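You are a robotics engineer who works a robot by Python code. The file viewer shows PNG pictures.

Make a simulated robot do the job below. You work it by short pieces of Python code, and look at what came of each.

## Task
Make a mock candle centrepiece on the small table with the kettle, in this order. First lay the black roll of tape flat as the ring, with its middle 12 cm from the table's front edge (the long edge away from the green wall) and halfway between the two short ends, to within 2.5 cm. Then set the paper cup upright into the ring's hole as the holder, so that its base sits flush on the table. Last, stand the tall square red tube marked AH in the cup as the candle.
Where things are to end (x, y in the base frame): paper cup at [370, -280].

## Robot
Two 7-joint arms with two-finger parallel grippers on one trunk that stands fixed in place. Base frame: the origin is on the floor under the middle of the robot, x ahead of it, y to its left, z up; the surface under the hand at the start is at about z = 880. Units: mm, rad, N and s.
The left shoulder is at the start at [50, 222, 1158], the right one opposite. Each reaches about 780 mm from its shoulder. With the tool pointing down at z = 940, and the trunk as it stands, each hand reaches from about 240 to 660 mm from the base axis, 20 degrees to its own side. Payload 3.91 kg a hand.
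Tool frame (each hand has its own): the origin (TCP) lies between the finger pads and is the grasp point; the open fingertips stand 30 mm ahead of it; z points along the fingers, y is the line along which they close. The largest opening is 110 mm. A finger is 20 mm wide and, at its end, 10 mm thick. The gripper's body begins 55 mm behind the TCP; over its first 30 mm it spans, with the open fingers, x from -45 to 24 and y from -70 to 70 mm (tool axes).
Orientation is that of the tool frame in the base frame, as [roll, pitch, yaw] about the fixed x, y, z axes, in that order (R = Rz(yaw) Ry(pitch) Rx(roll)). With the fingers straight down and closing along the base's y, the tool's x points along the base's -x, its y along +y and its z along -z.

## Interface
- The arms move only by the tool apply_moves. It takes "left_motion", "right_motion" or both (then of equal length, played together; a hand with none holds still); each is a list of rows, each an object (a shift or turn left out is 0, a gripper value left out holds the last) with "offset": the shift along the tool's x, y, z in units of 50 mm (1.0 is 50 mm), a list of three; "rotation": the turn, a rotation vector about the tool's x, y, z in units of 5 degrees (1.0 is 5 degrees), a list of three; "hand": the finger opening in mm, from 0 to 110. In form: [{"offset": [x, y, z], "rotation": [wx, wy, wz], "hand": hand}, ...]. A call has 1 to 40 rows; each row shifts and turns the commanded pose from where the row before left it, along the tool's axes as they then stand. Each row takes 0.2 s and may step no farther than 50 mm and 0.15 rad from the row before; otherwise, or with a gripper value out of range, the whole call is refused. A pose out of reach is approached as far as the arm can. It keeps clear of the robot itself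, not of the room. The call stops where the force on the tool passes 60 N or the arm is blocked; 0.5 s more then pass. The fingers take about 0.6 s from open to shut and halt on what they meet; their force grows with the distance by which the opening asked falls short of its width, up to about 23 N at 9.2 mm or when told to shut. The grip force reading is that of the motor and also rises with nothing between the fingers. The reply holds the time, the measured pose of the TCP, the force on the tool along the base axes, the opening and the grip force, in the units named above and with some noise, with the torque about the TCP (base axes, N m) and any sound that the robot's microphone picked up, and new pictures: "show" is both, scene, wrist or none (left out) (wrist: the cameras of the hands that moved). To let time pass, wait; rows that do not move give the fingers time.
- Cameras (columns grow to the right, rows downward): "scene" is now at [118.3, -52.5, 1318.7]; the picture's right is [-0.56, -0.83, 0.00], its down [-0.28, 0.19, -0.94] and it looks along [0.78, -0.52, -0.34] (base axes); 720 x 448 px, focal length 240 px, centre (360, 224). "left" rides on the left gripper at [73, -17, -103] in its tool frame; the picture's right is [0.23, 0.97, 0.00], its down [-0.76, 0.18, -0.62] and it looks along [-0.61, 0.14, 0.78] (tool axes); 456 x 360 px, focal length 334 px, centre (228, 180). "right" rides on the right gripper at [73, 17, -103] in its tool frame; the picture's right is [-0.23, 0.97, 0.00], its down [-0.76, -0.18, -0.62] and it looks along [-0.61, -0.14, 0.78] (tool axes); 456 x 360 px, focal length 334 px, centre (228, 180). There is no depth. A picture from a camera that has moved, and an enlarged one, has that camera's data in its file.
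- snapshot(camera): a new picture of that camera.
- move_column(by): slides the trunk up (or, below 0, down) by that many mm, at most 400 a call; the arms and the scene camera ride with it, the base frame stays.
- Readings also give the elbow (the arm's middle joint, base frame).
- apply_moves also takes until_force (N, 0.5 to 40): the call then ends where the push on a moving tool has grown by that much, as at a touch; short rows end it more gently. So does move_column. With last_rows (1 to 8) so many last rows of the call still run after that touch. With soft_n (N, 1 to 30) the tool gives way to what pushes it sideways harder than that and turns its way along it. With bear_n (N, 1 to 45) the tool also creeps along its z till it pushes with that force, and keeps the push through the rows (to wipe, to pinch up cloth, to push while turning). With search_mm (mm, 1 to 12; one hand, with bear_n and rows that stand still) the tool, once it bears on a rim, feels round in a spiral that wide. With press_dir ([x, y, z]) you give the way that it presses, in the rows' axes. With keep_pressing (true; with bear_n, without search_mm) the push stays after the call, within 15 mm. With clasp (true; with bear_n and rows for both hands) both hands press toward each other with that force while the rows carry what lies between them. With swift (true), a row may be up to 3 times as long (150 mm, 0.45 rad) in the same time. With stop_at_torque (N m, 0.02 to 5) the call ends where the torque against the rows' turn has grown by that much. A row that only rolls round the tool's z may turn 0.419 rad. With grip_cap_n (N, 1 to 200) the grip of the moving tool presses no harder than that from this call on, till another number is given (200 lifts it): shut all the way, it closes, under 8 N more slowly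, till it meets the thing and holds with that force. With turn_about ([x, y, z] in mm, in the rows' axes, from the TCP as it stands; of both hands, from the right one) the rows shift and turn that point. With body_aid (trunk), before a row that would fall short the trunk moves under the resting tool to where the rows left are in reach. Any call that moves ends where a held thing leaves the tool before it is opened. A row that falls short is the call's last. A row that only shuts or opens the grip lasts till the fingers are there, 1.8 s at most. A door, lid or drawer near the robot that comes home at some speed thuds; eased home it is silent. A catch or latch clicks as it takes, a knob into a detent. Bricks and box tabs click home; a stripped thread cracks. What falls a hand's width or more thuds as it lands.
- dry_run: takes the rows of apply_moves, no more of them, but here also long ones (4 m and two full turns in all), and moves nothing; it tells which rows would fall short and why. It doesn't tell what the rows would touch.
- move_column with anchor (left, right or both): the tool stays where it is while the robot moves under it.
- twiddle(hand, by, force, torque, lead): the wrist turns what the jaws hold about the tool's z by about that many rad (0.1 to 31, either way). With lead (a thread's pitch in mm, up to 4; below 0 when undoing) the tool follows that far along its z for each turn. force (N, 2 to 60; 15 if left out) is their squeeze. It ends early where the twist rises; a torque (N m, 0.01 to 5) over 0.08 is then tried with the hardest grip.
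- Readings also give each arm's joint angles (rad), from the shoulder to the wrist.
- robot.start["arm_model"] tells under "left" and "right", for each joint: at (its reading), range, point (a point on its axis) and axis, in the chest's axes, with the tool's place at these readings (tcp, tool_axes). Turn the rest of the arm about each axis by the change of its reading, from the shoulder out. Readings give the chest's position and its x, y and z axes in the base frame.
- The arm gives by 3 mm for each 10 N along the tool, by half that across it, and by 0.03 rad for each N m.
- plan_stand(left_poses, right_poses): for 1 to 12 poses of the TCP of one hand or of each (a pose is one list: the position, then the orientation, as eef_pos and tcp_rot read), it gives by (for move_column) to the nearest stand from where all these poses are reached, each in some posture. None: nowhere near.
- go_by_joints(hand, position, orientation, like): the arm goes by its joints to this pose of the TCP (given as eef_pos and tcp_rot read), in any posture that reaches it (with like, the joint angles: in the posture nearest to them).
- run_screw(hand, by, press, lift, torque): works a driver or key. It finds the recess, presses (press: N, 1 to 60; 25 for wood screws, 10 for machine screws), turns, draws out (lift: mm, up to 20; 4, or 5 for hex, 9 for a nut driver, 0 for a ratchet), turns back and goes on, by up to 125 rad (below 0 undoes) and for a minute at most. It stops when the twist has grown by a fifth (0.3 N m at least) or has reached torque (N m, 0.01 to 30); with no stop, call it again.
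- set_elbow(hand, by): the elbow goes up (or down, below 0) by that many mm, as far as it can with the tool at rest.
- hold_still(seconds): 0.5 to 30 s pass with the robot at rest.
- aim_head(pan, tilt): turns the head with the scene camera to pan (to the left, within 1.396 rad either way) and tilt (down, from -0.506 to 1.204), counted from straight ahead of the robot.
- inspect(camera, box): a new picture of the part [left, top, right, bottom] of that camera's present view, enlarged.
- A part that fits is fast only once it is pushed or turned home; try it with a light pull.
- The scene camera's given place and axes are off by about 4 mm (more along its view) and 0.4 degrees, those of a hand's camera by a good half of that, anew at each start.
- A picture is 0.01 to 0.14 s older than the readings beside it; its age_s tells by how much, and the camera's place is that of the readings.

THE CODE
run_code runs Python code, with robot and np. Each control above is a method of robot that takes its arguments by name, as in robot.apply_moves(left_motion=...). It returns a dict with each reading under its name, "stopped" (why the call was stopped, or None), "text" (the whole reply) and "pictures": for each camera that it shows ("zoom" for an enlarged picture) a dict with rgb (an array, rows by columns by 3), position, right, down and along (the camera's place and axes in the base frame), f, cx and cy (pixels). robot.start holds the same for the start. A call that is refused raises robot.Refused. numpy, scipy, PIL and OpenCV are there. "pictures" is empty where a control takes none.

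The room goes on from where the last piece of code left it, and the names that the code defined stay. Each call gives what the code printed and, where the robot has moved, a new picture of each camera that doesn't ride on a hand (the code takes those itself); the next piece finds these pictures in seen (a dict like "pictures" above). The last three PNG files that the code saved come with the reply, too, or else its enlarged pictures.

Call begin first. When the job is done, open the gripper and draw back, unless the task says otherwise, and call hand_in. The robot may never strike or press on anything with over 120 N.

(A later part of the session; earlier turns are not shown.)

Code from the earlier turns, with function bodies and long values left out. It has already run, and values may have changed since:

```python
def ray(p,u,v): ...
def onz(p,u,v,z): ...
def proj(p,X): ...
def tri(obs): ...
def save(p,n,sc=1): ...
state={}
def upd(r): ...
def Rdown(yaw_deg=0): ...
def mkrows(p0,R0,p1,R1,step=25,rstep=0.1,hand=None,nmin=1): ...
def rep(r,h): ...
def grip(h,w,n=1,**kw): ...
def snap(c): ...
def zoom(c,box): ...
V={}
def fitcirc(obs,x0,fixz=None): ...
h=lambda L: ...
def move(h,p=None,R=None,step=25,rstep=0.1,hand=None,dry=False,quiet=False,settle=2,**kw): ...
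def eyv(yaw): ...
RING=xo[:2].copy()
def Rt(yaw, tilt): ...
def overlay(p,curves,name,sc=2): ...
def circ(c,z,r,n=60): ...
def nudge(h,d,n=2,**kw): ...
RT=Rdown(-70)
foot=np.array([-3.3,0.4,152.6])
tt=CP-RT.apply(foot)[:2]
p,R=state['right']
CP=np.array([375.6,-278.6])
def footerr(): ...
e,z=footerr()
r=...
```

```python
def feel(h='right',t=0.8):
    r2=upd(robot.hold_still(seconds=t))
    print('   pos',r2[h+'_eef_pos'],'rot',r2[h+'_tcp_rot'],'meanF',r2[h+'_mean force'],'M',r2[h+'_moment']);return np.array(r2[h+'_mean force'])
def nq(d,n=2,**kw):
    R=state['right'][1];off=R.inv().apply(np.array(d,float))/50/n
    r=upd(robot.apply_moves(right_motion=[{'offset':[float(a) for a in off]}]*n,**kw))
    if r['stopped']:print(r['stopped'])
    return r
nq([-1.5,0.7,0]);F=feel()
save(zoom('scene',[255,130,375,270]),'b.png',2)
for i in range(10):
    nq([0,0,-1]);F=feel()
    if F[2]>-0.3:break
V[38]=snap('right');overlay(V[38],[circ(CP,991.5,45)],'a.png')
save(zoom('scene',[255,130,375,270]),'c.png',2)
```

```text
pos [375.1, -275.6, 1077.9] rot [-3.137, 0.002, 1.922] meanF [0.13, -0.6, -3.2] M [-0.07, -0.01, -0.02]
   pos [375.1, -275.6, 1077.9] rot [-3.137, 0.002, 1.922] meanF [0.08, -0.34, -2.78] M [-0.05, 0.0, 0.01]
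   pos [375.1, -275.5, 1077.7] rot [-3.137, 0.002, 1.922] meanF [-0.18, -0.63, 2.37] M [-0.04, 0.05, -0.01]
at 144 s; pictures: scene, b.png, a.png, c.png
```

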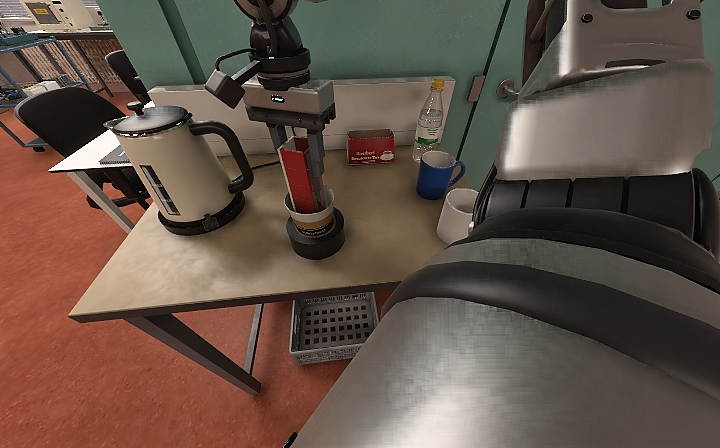

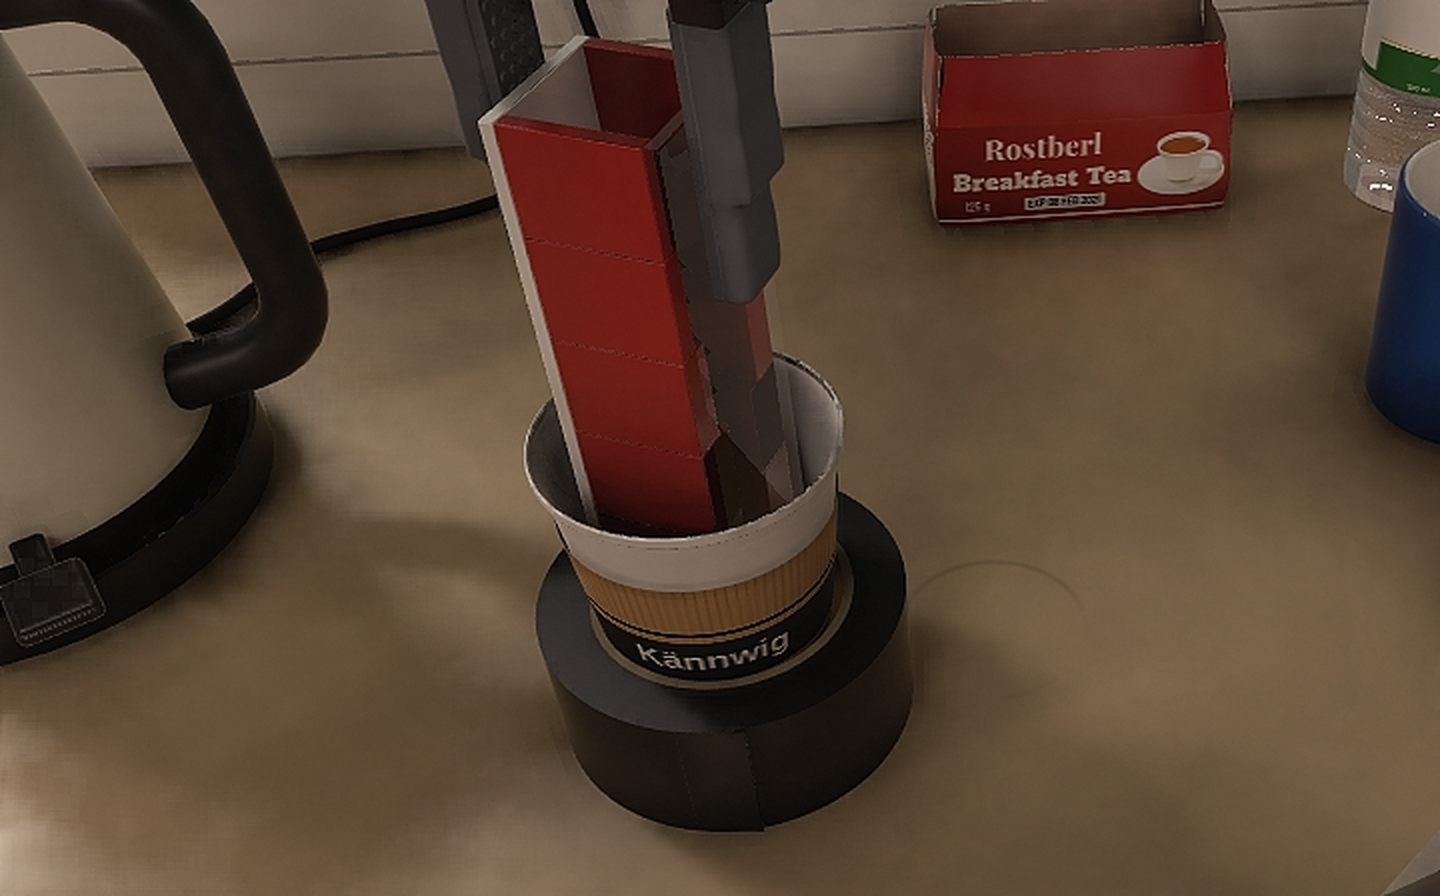

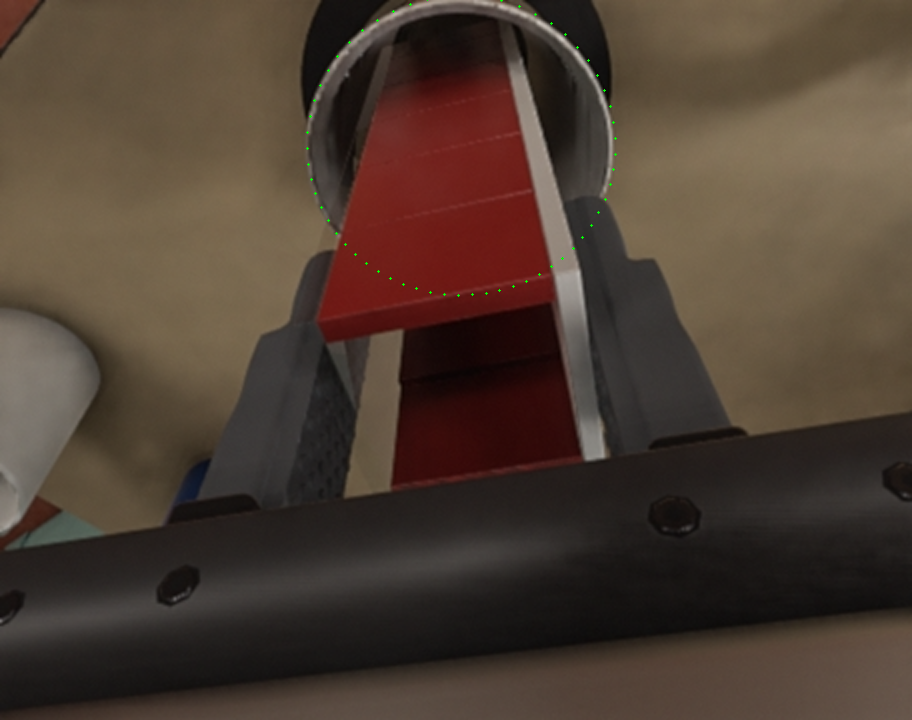

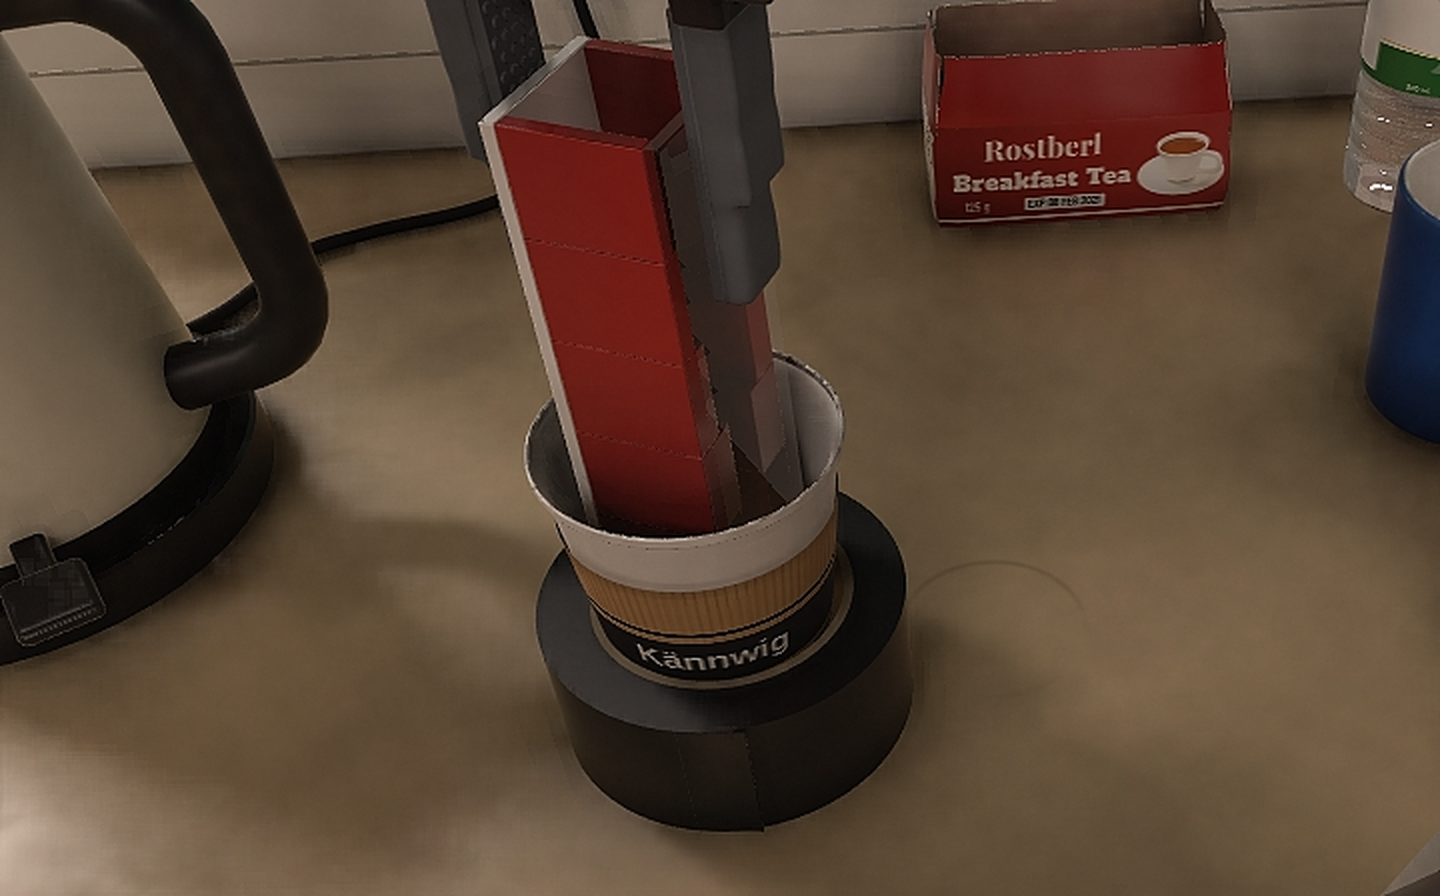

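```python
r=upd(robot.apply_moves(right_motion=[{'hand':0}]*2,grip_cap_n=5));feel(t=0.6)
grip('right',52,3)
feel(t=2.0)
V[39]=snap('right');save(V[39],'a.png',2)
save(zoom('scene',[255,130,375,270]),'c.png',2)
```

```text
pos [375.0, -275.5, 1077.7] rot [-3.136, 0.004, 1.92] meanF [-0.38, 0.17, 2.77] M [-0.02, 0.04, 0.01]
right pos [375.0, -275.6, 1077.8] rot [-3.136, 0.002, 1.92] F [-0.7, 0.0, -0.1] w 52.1 gf 0.0 elb [153.5, -444.9, 1322.9] stopped None
    ["right joints allow a turn about the tool's z of: [4.363, -1.92]"]
   pos [374.9, -275.6, 1077.8] rot [-3.136, 0.002, 1.92] meanF [0.04, -0.15, 0.08] M [0.03, 0.02, -0.03]
at 148 s; pictures: scene, a.png, c.png
```

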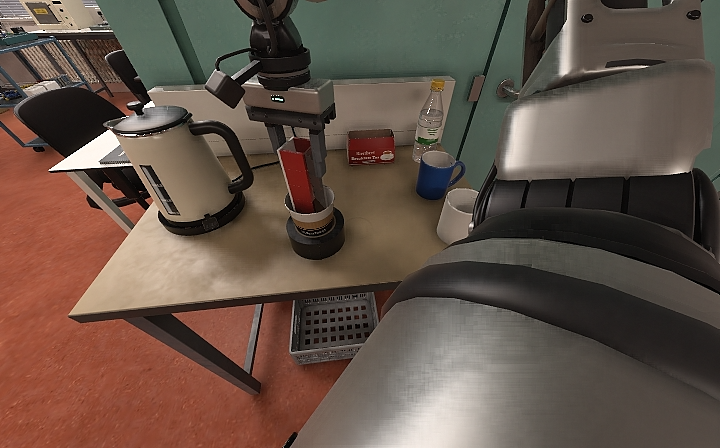

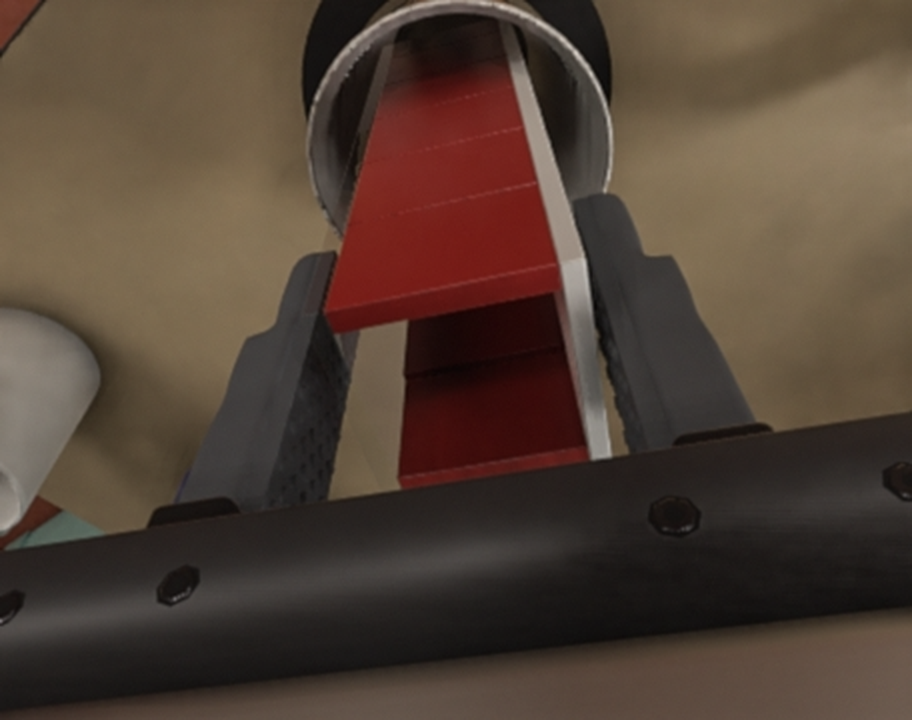

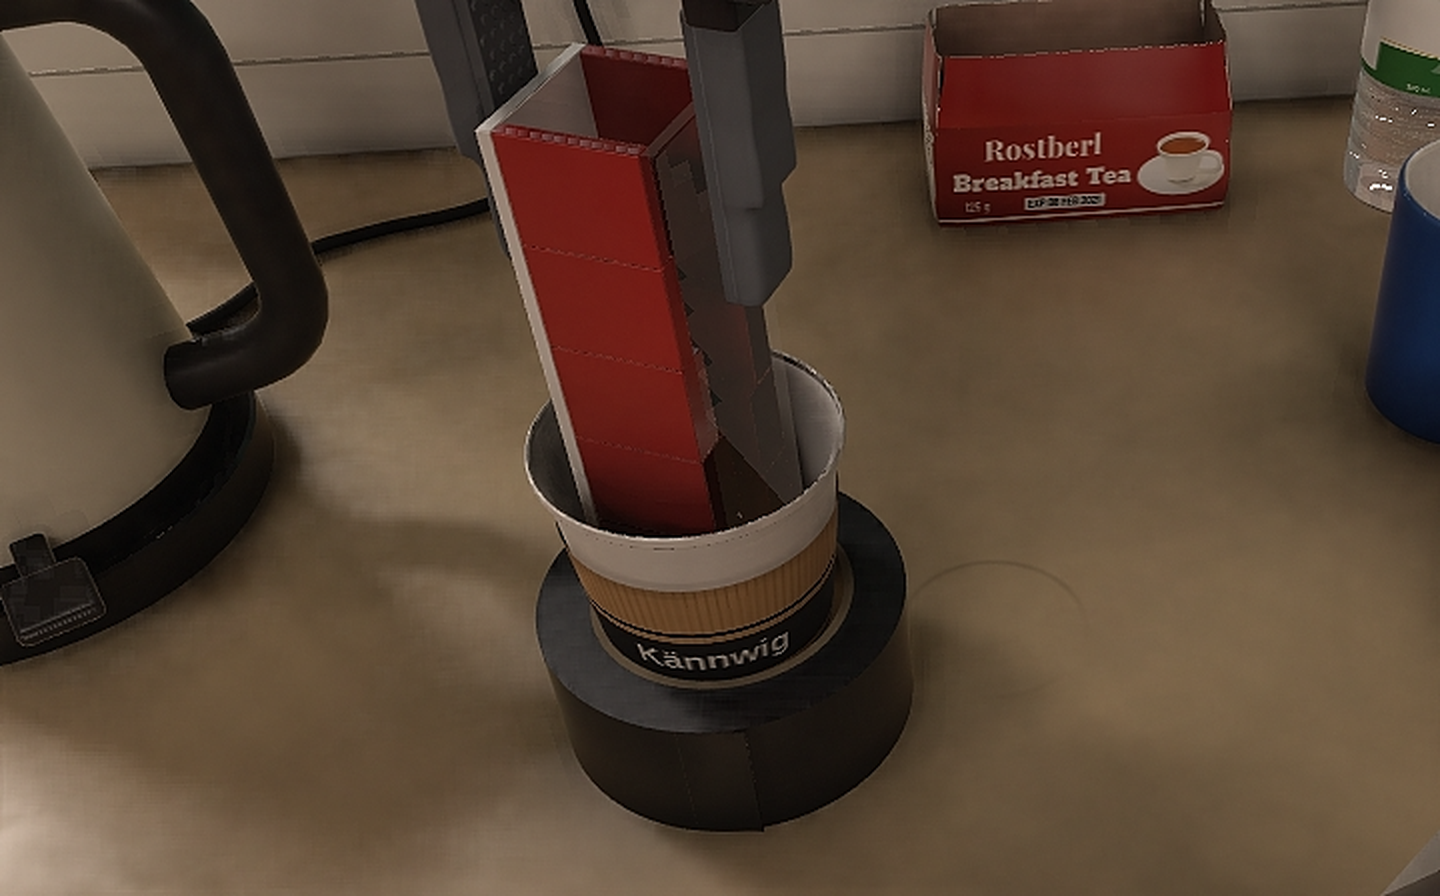

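```python
grip('right',64,3)
feel(t=3.0)
V[40]=snap('right')
grip('right',90,3)
feel(t=8.0)
V[41]=snap('right');save(V[41],'a.png',2)
def redmask(p):
    a=p['rgb'].astype(int);m=(a[...,0]>95)&(a[...,0]>2.2*a[...,1]);m[175:]=0;m[:60]=0
    ys,xs=np.nonzero(m);return xs.mean().round(2),ys.mean().round(2),m.sum()
for k in(38,39,40,41):print(k,redmask(V[k]))
save(zoom('scene',[255,130,375,270]),'c.png',2)
```

```text
right pos [374.9, -275.6, 1077.8] rot [-3.136, 0.002, 1.92] F [0.1, -0.3, -0.3] w 64.0 gf 0.0 elb [153.5, -444.9, 1322.9] stopped None
    ["right joints allow a turn about the tool's z of: [4.363, -1.92]"]
   pos [374.9, -275.6, 1077.8] rot [-3.136, 0.002, 1.92] meanF [0.04, 0.02, 0.02] M [0.01, -0.02, -0.02]
right pos [374.9, -275.6, 1077.8] rot [-3.136, 0.002, 1.92] F [0.0, 0.3, -0.1] w 90.0 gf 0.0 elb [153.5, -444.9, 1322.9] stopped None
    ["right joints allow a turn about the tool's z of: [4.363, -1.92]"]
   pos [374.9, -275.6, 1077.8] rot [-3.136, 0.002, 1.92] meanF [0.02, 0.04, 0.02] M [0.01, -0.02, 0.0]
38 (np.float64(218.52), np.float64(108.88), np.int64(8574))
39 (np.float64(222.09), np.float64(108.01), np.int64(8560))
40 (np.float64(221.13), np.float64(106.4), np.int64(8193))
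41 (np.float64(221.14), np.float64(110.4), np.int64(9003))
at 162 s; pictures: scene, a.png, c.png
```

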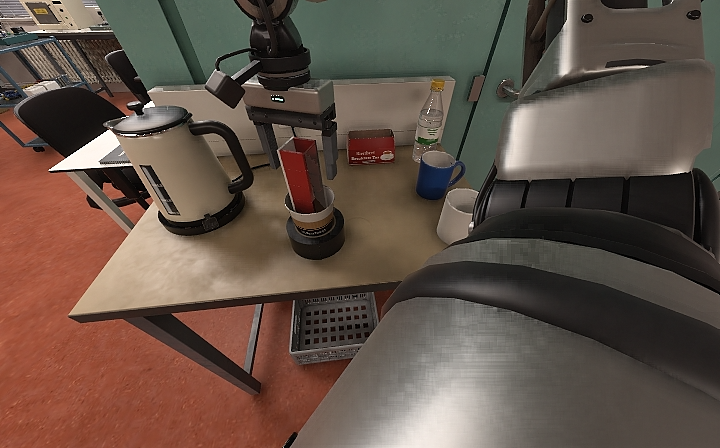

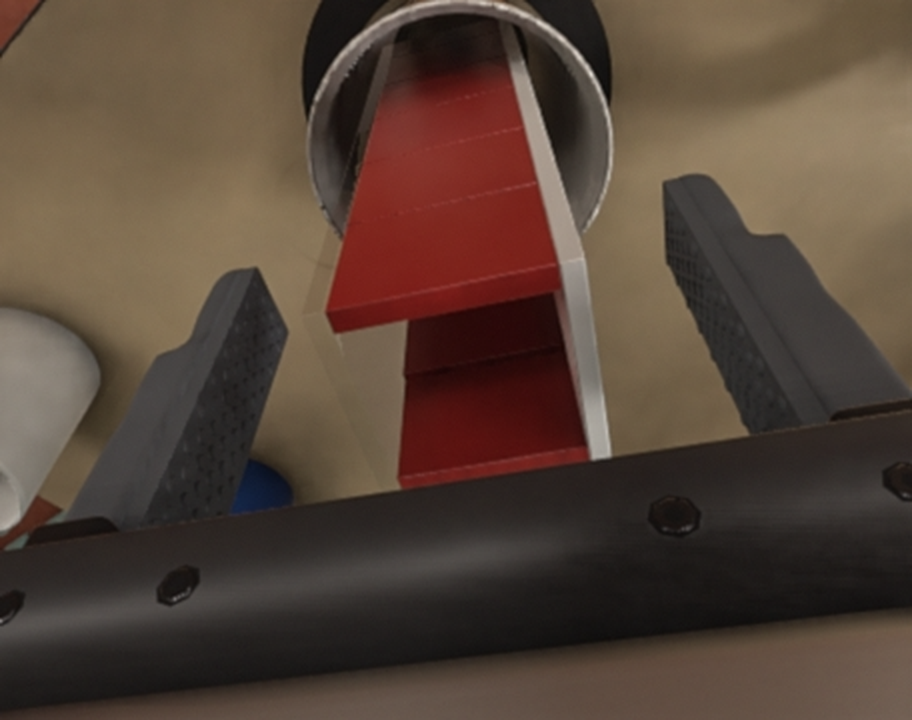

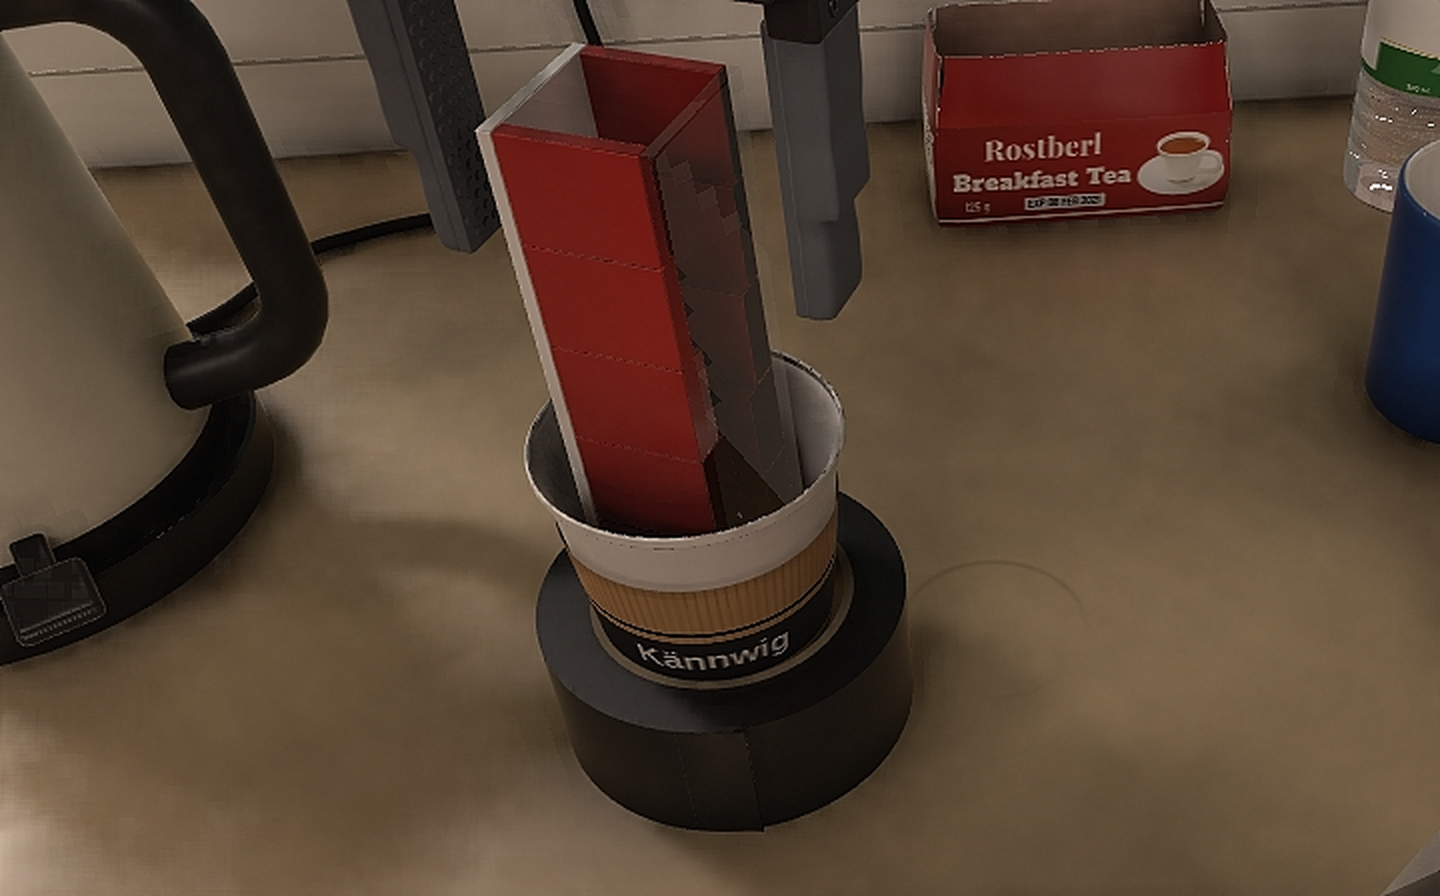

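```python
p=state['right'][0]
move('right',p+[0,0,70],RT,step=6,until_force=3)
move('right',p+[0,0,125],RT,step=12,hand=110)
move('right',[335,-225,1215],Rdown(-45),step=12)
V[42]=snap('right');overlay(V[42],[circ(CP,991.5,45),circ(RING,927.5,57)],'a.png')
move('right',[260,-370,1230],Rdown(0),step=15,dry=True)
move('right',[260,-370,1230],Rdown(0),step=15)
V[43]=snap('right');overlay(V[43],[circ(CP,991.5,45),circ(RING,927.5,57)],'b.png')
feel(t=5)
Zf=zoom('scene',[255,130,375,270]);save(Zf,'c.png',2)
```

```text
right pos [373.5, -273.2, 1145.9] rot [3.138, 0.001, 1.919] F [1.1, 0.3, -0.1] w 90.0 gf 0.1 elb [137.3, -441.3, 1340.6] stopped None
    ["right joints allow a turn about the tool's z of: [4.363, -1.92]"]
right pos [374.0, -276.1, 1203.5] rot [3.138, 0.001, 1.919] F [-0.6, -1.0, 0.1] w 110.4 gf 0.1 elb [128.6, -428.1, 1357.5] stopped None
    ["right joints allow a turn about the tool's z of: [4.538, -1.92]"]
right pos [337.2, -225.0, 1214.9] rot [-3.14, -0.002, 2.361] F [-0.5, 0.1, -1.0] w 110.4 gf 0.0 elb [129.2, -419.0, 1362.9] stopped None
    ["right joints allow a turn about the tool's z of: [4.712, -1.571]"]
every row is in reach
right pos [257.5, -372.4, 1232.2] rot [3.139, -0.003, 3.138] F [0.2, 0.0, 0.0] w 110.4 gf 0.1 elb [30.9, -491.3, 1285.8] stopped None
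    ["right joints allow a turn about the tool's z of: [5.934, -0.349]"]
   pos [257.8, -372.4, 1232.1] rot [3.139, -0.003, 3.136] meanF [-0.04, 0.08, -0.03] M [-0.01, 0.04, -0.01]
at 176 s; pictures: scene, a.png, b.png, c.png
```

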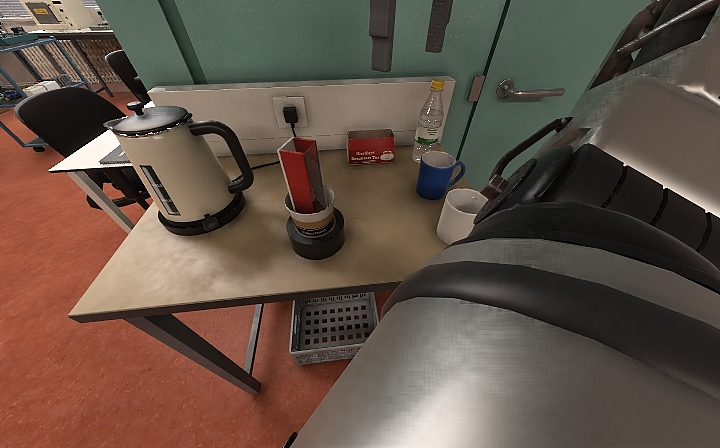

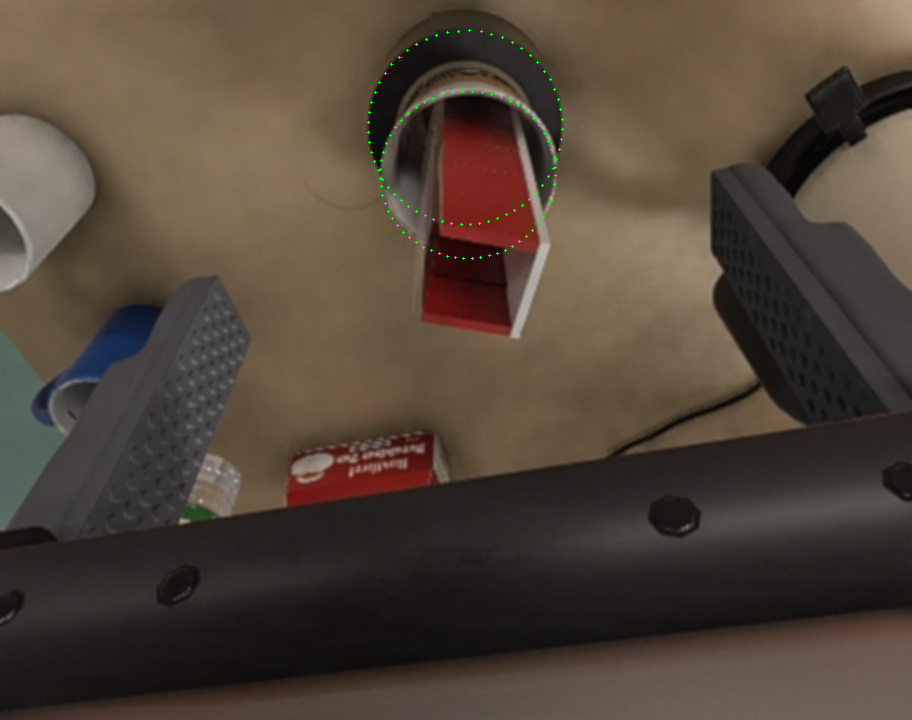

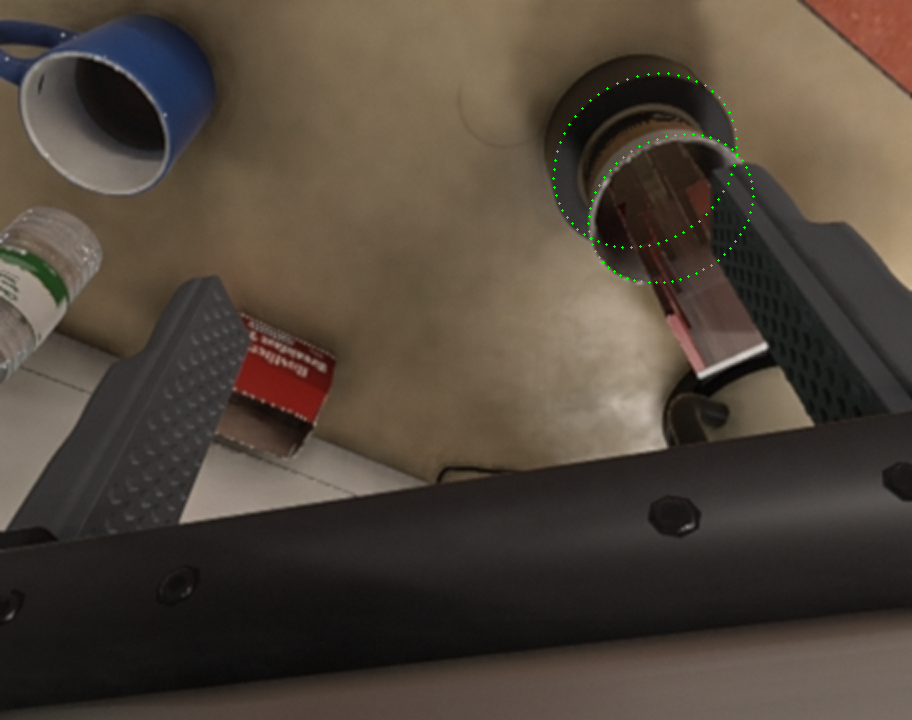

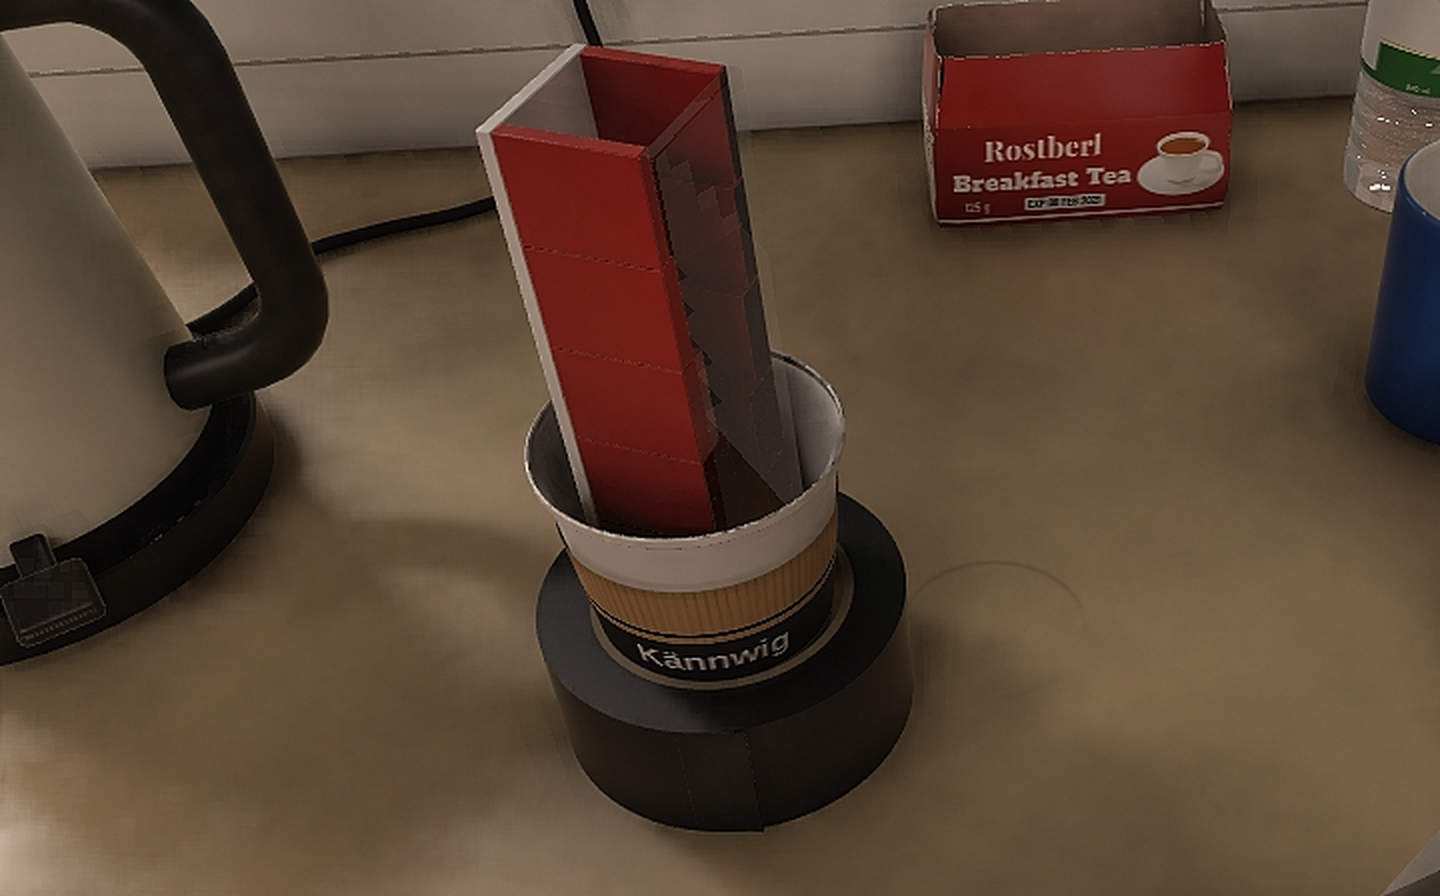

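Request:
hand_in()

```text
Handed in.
```

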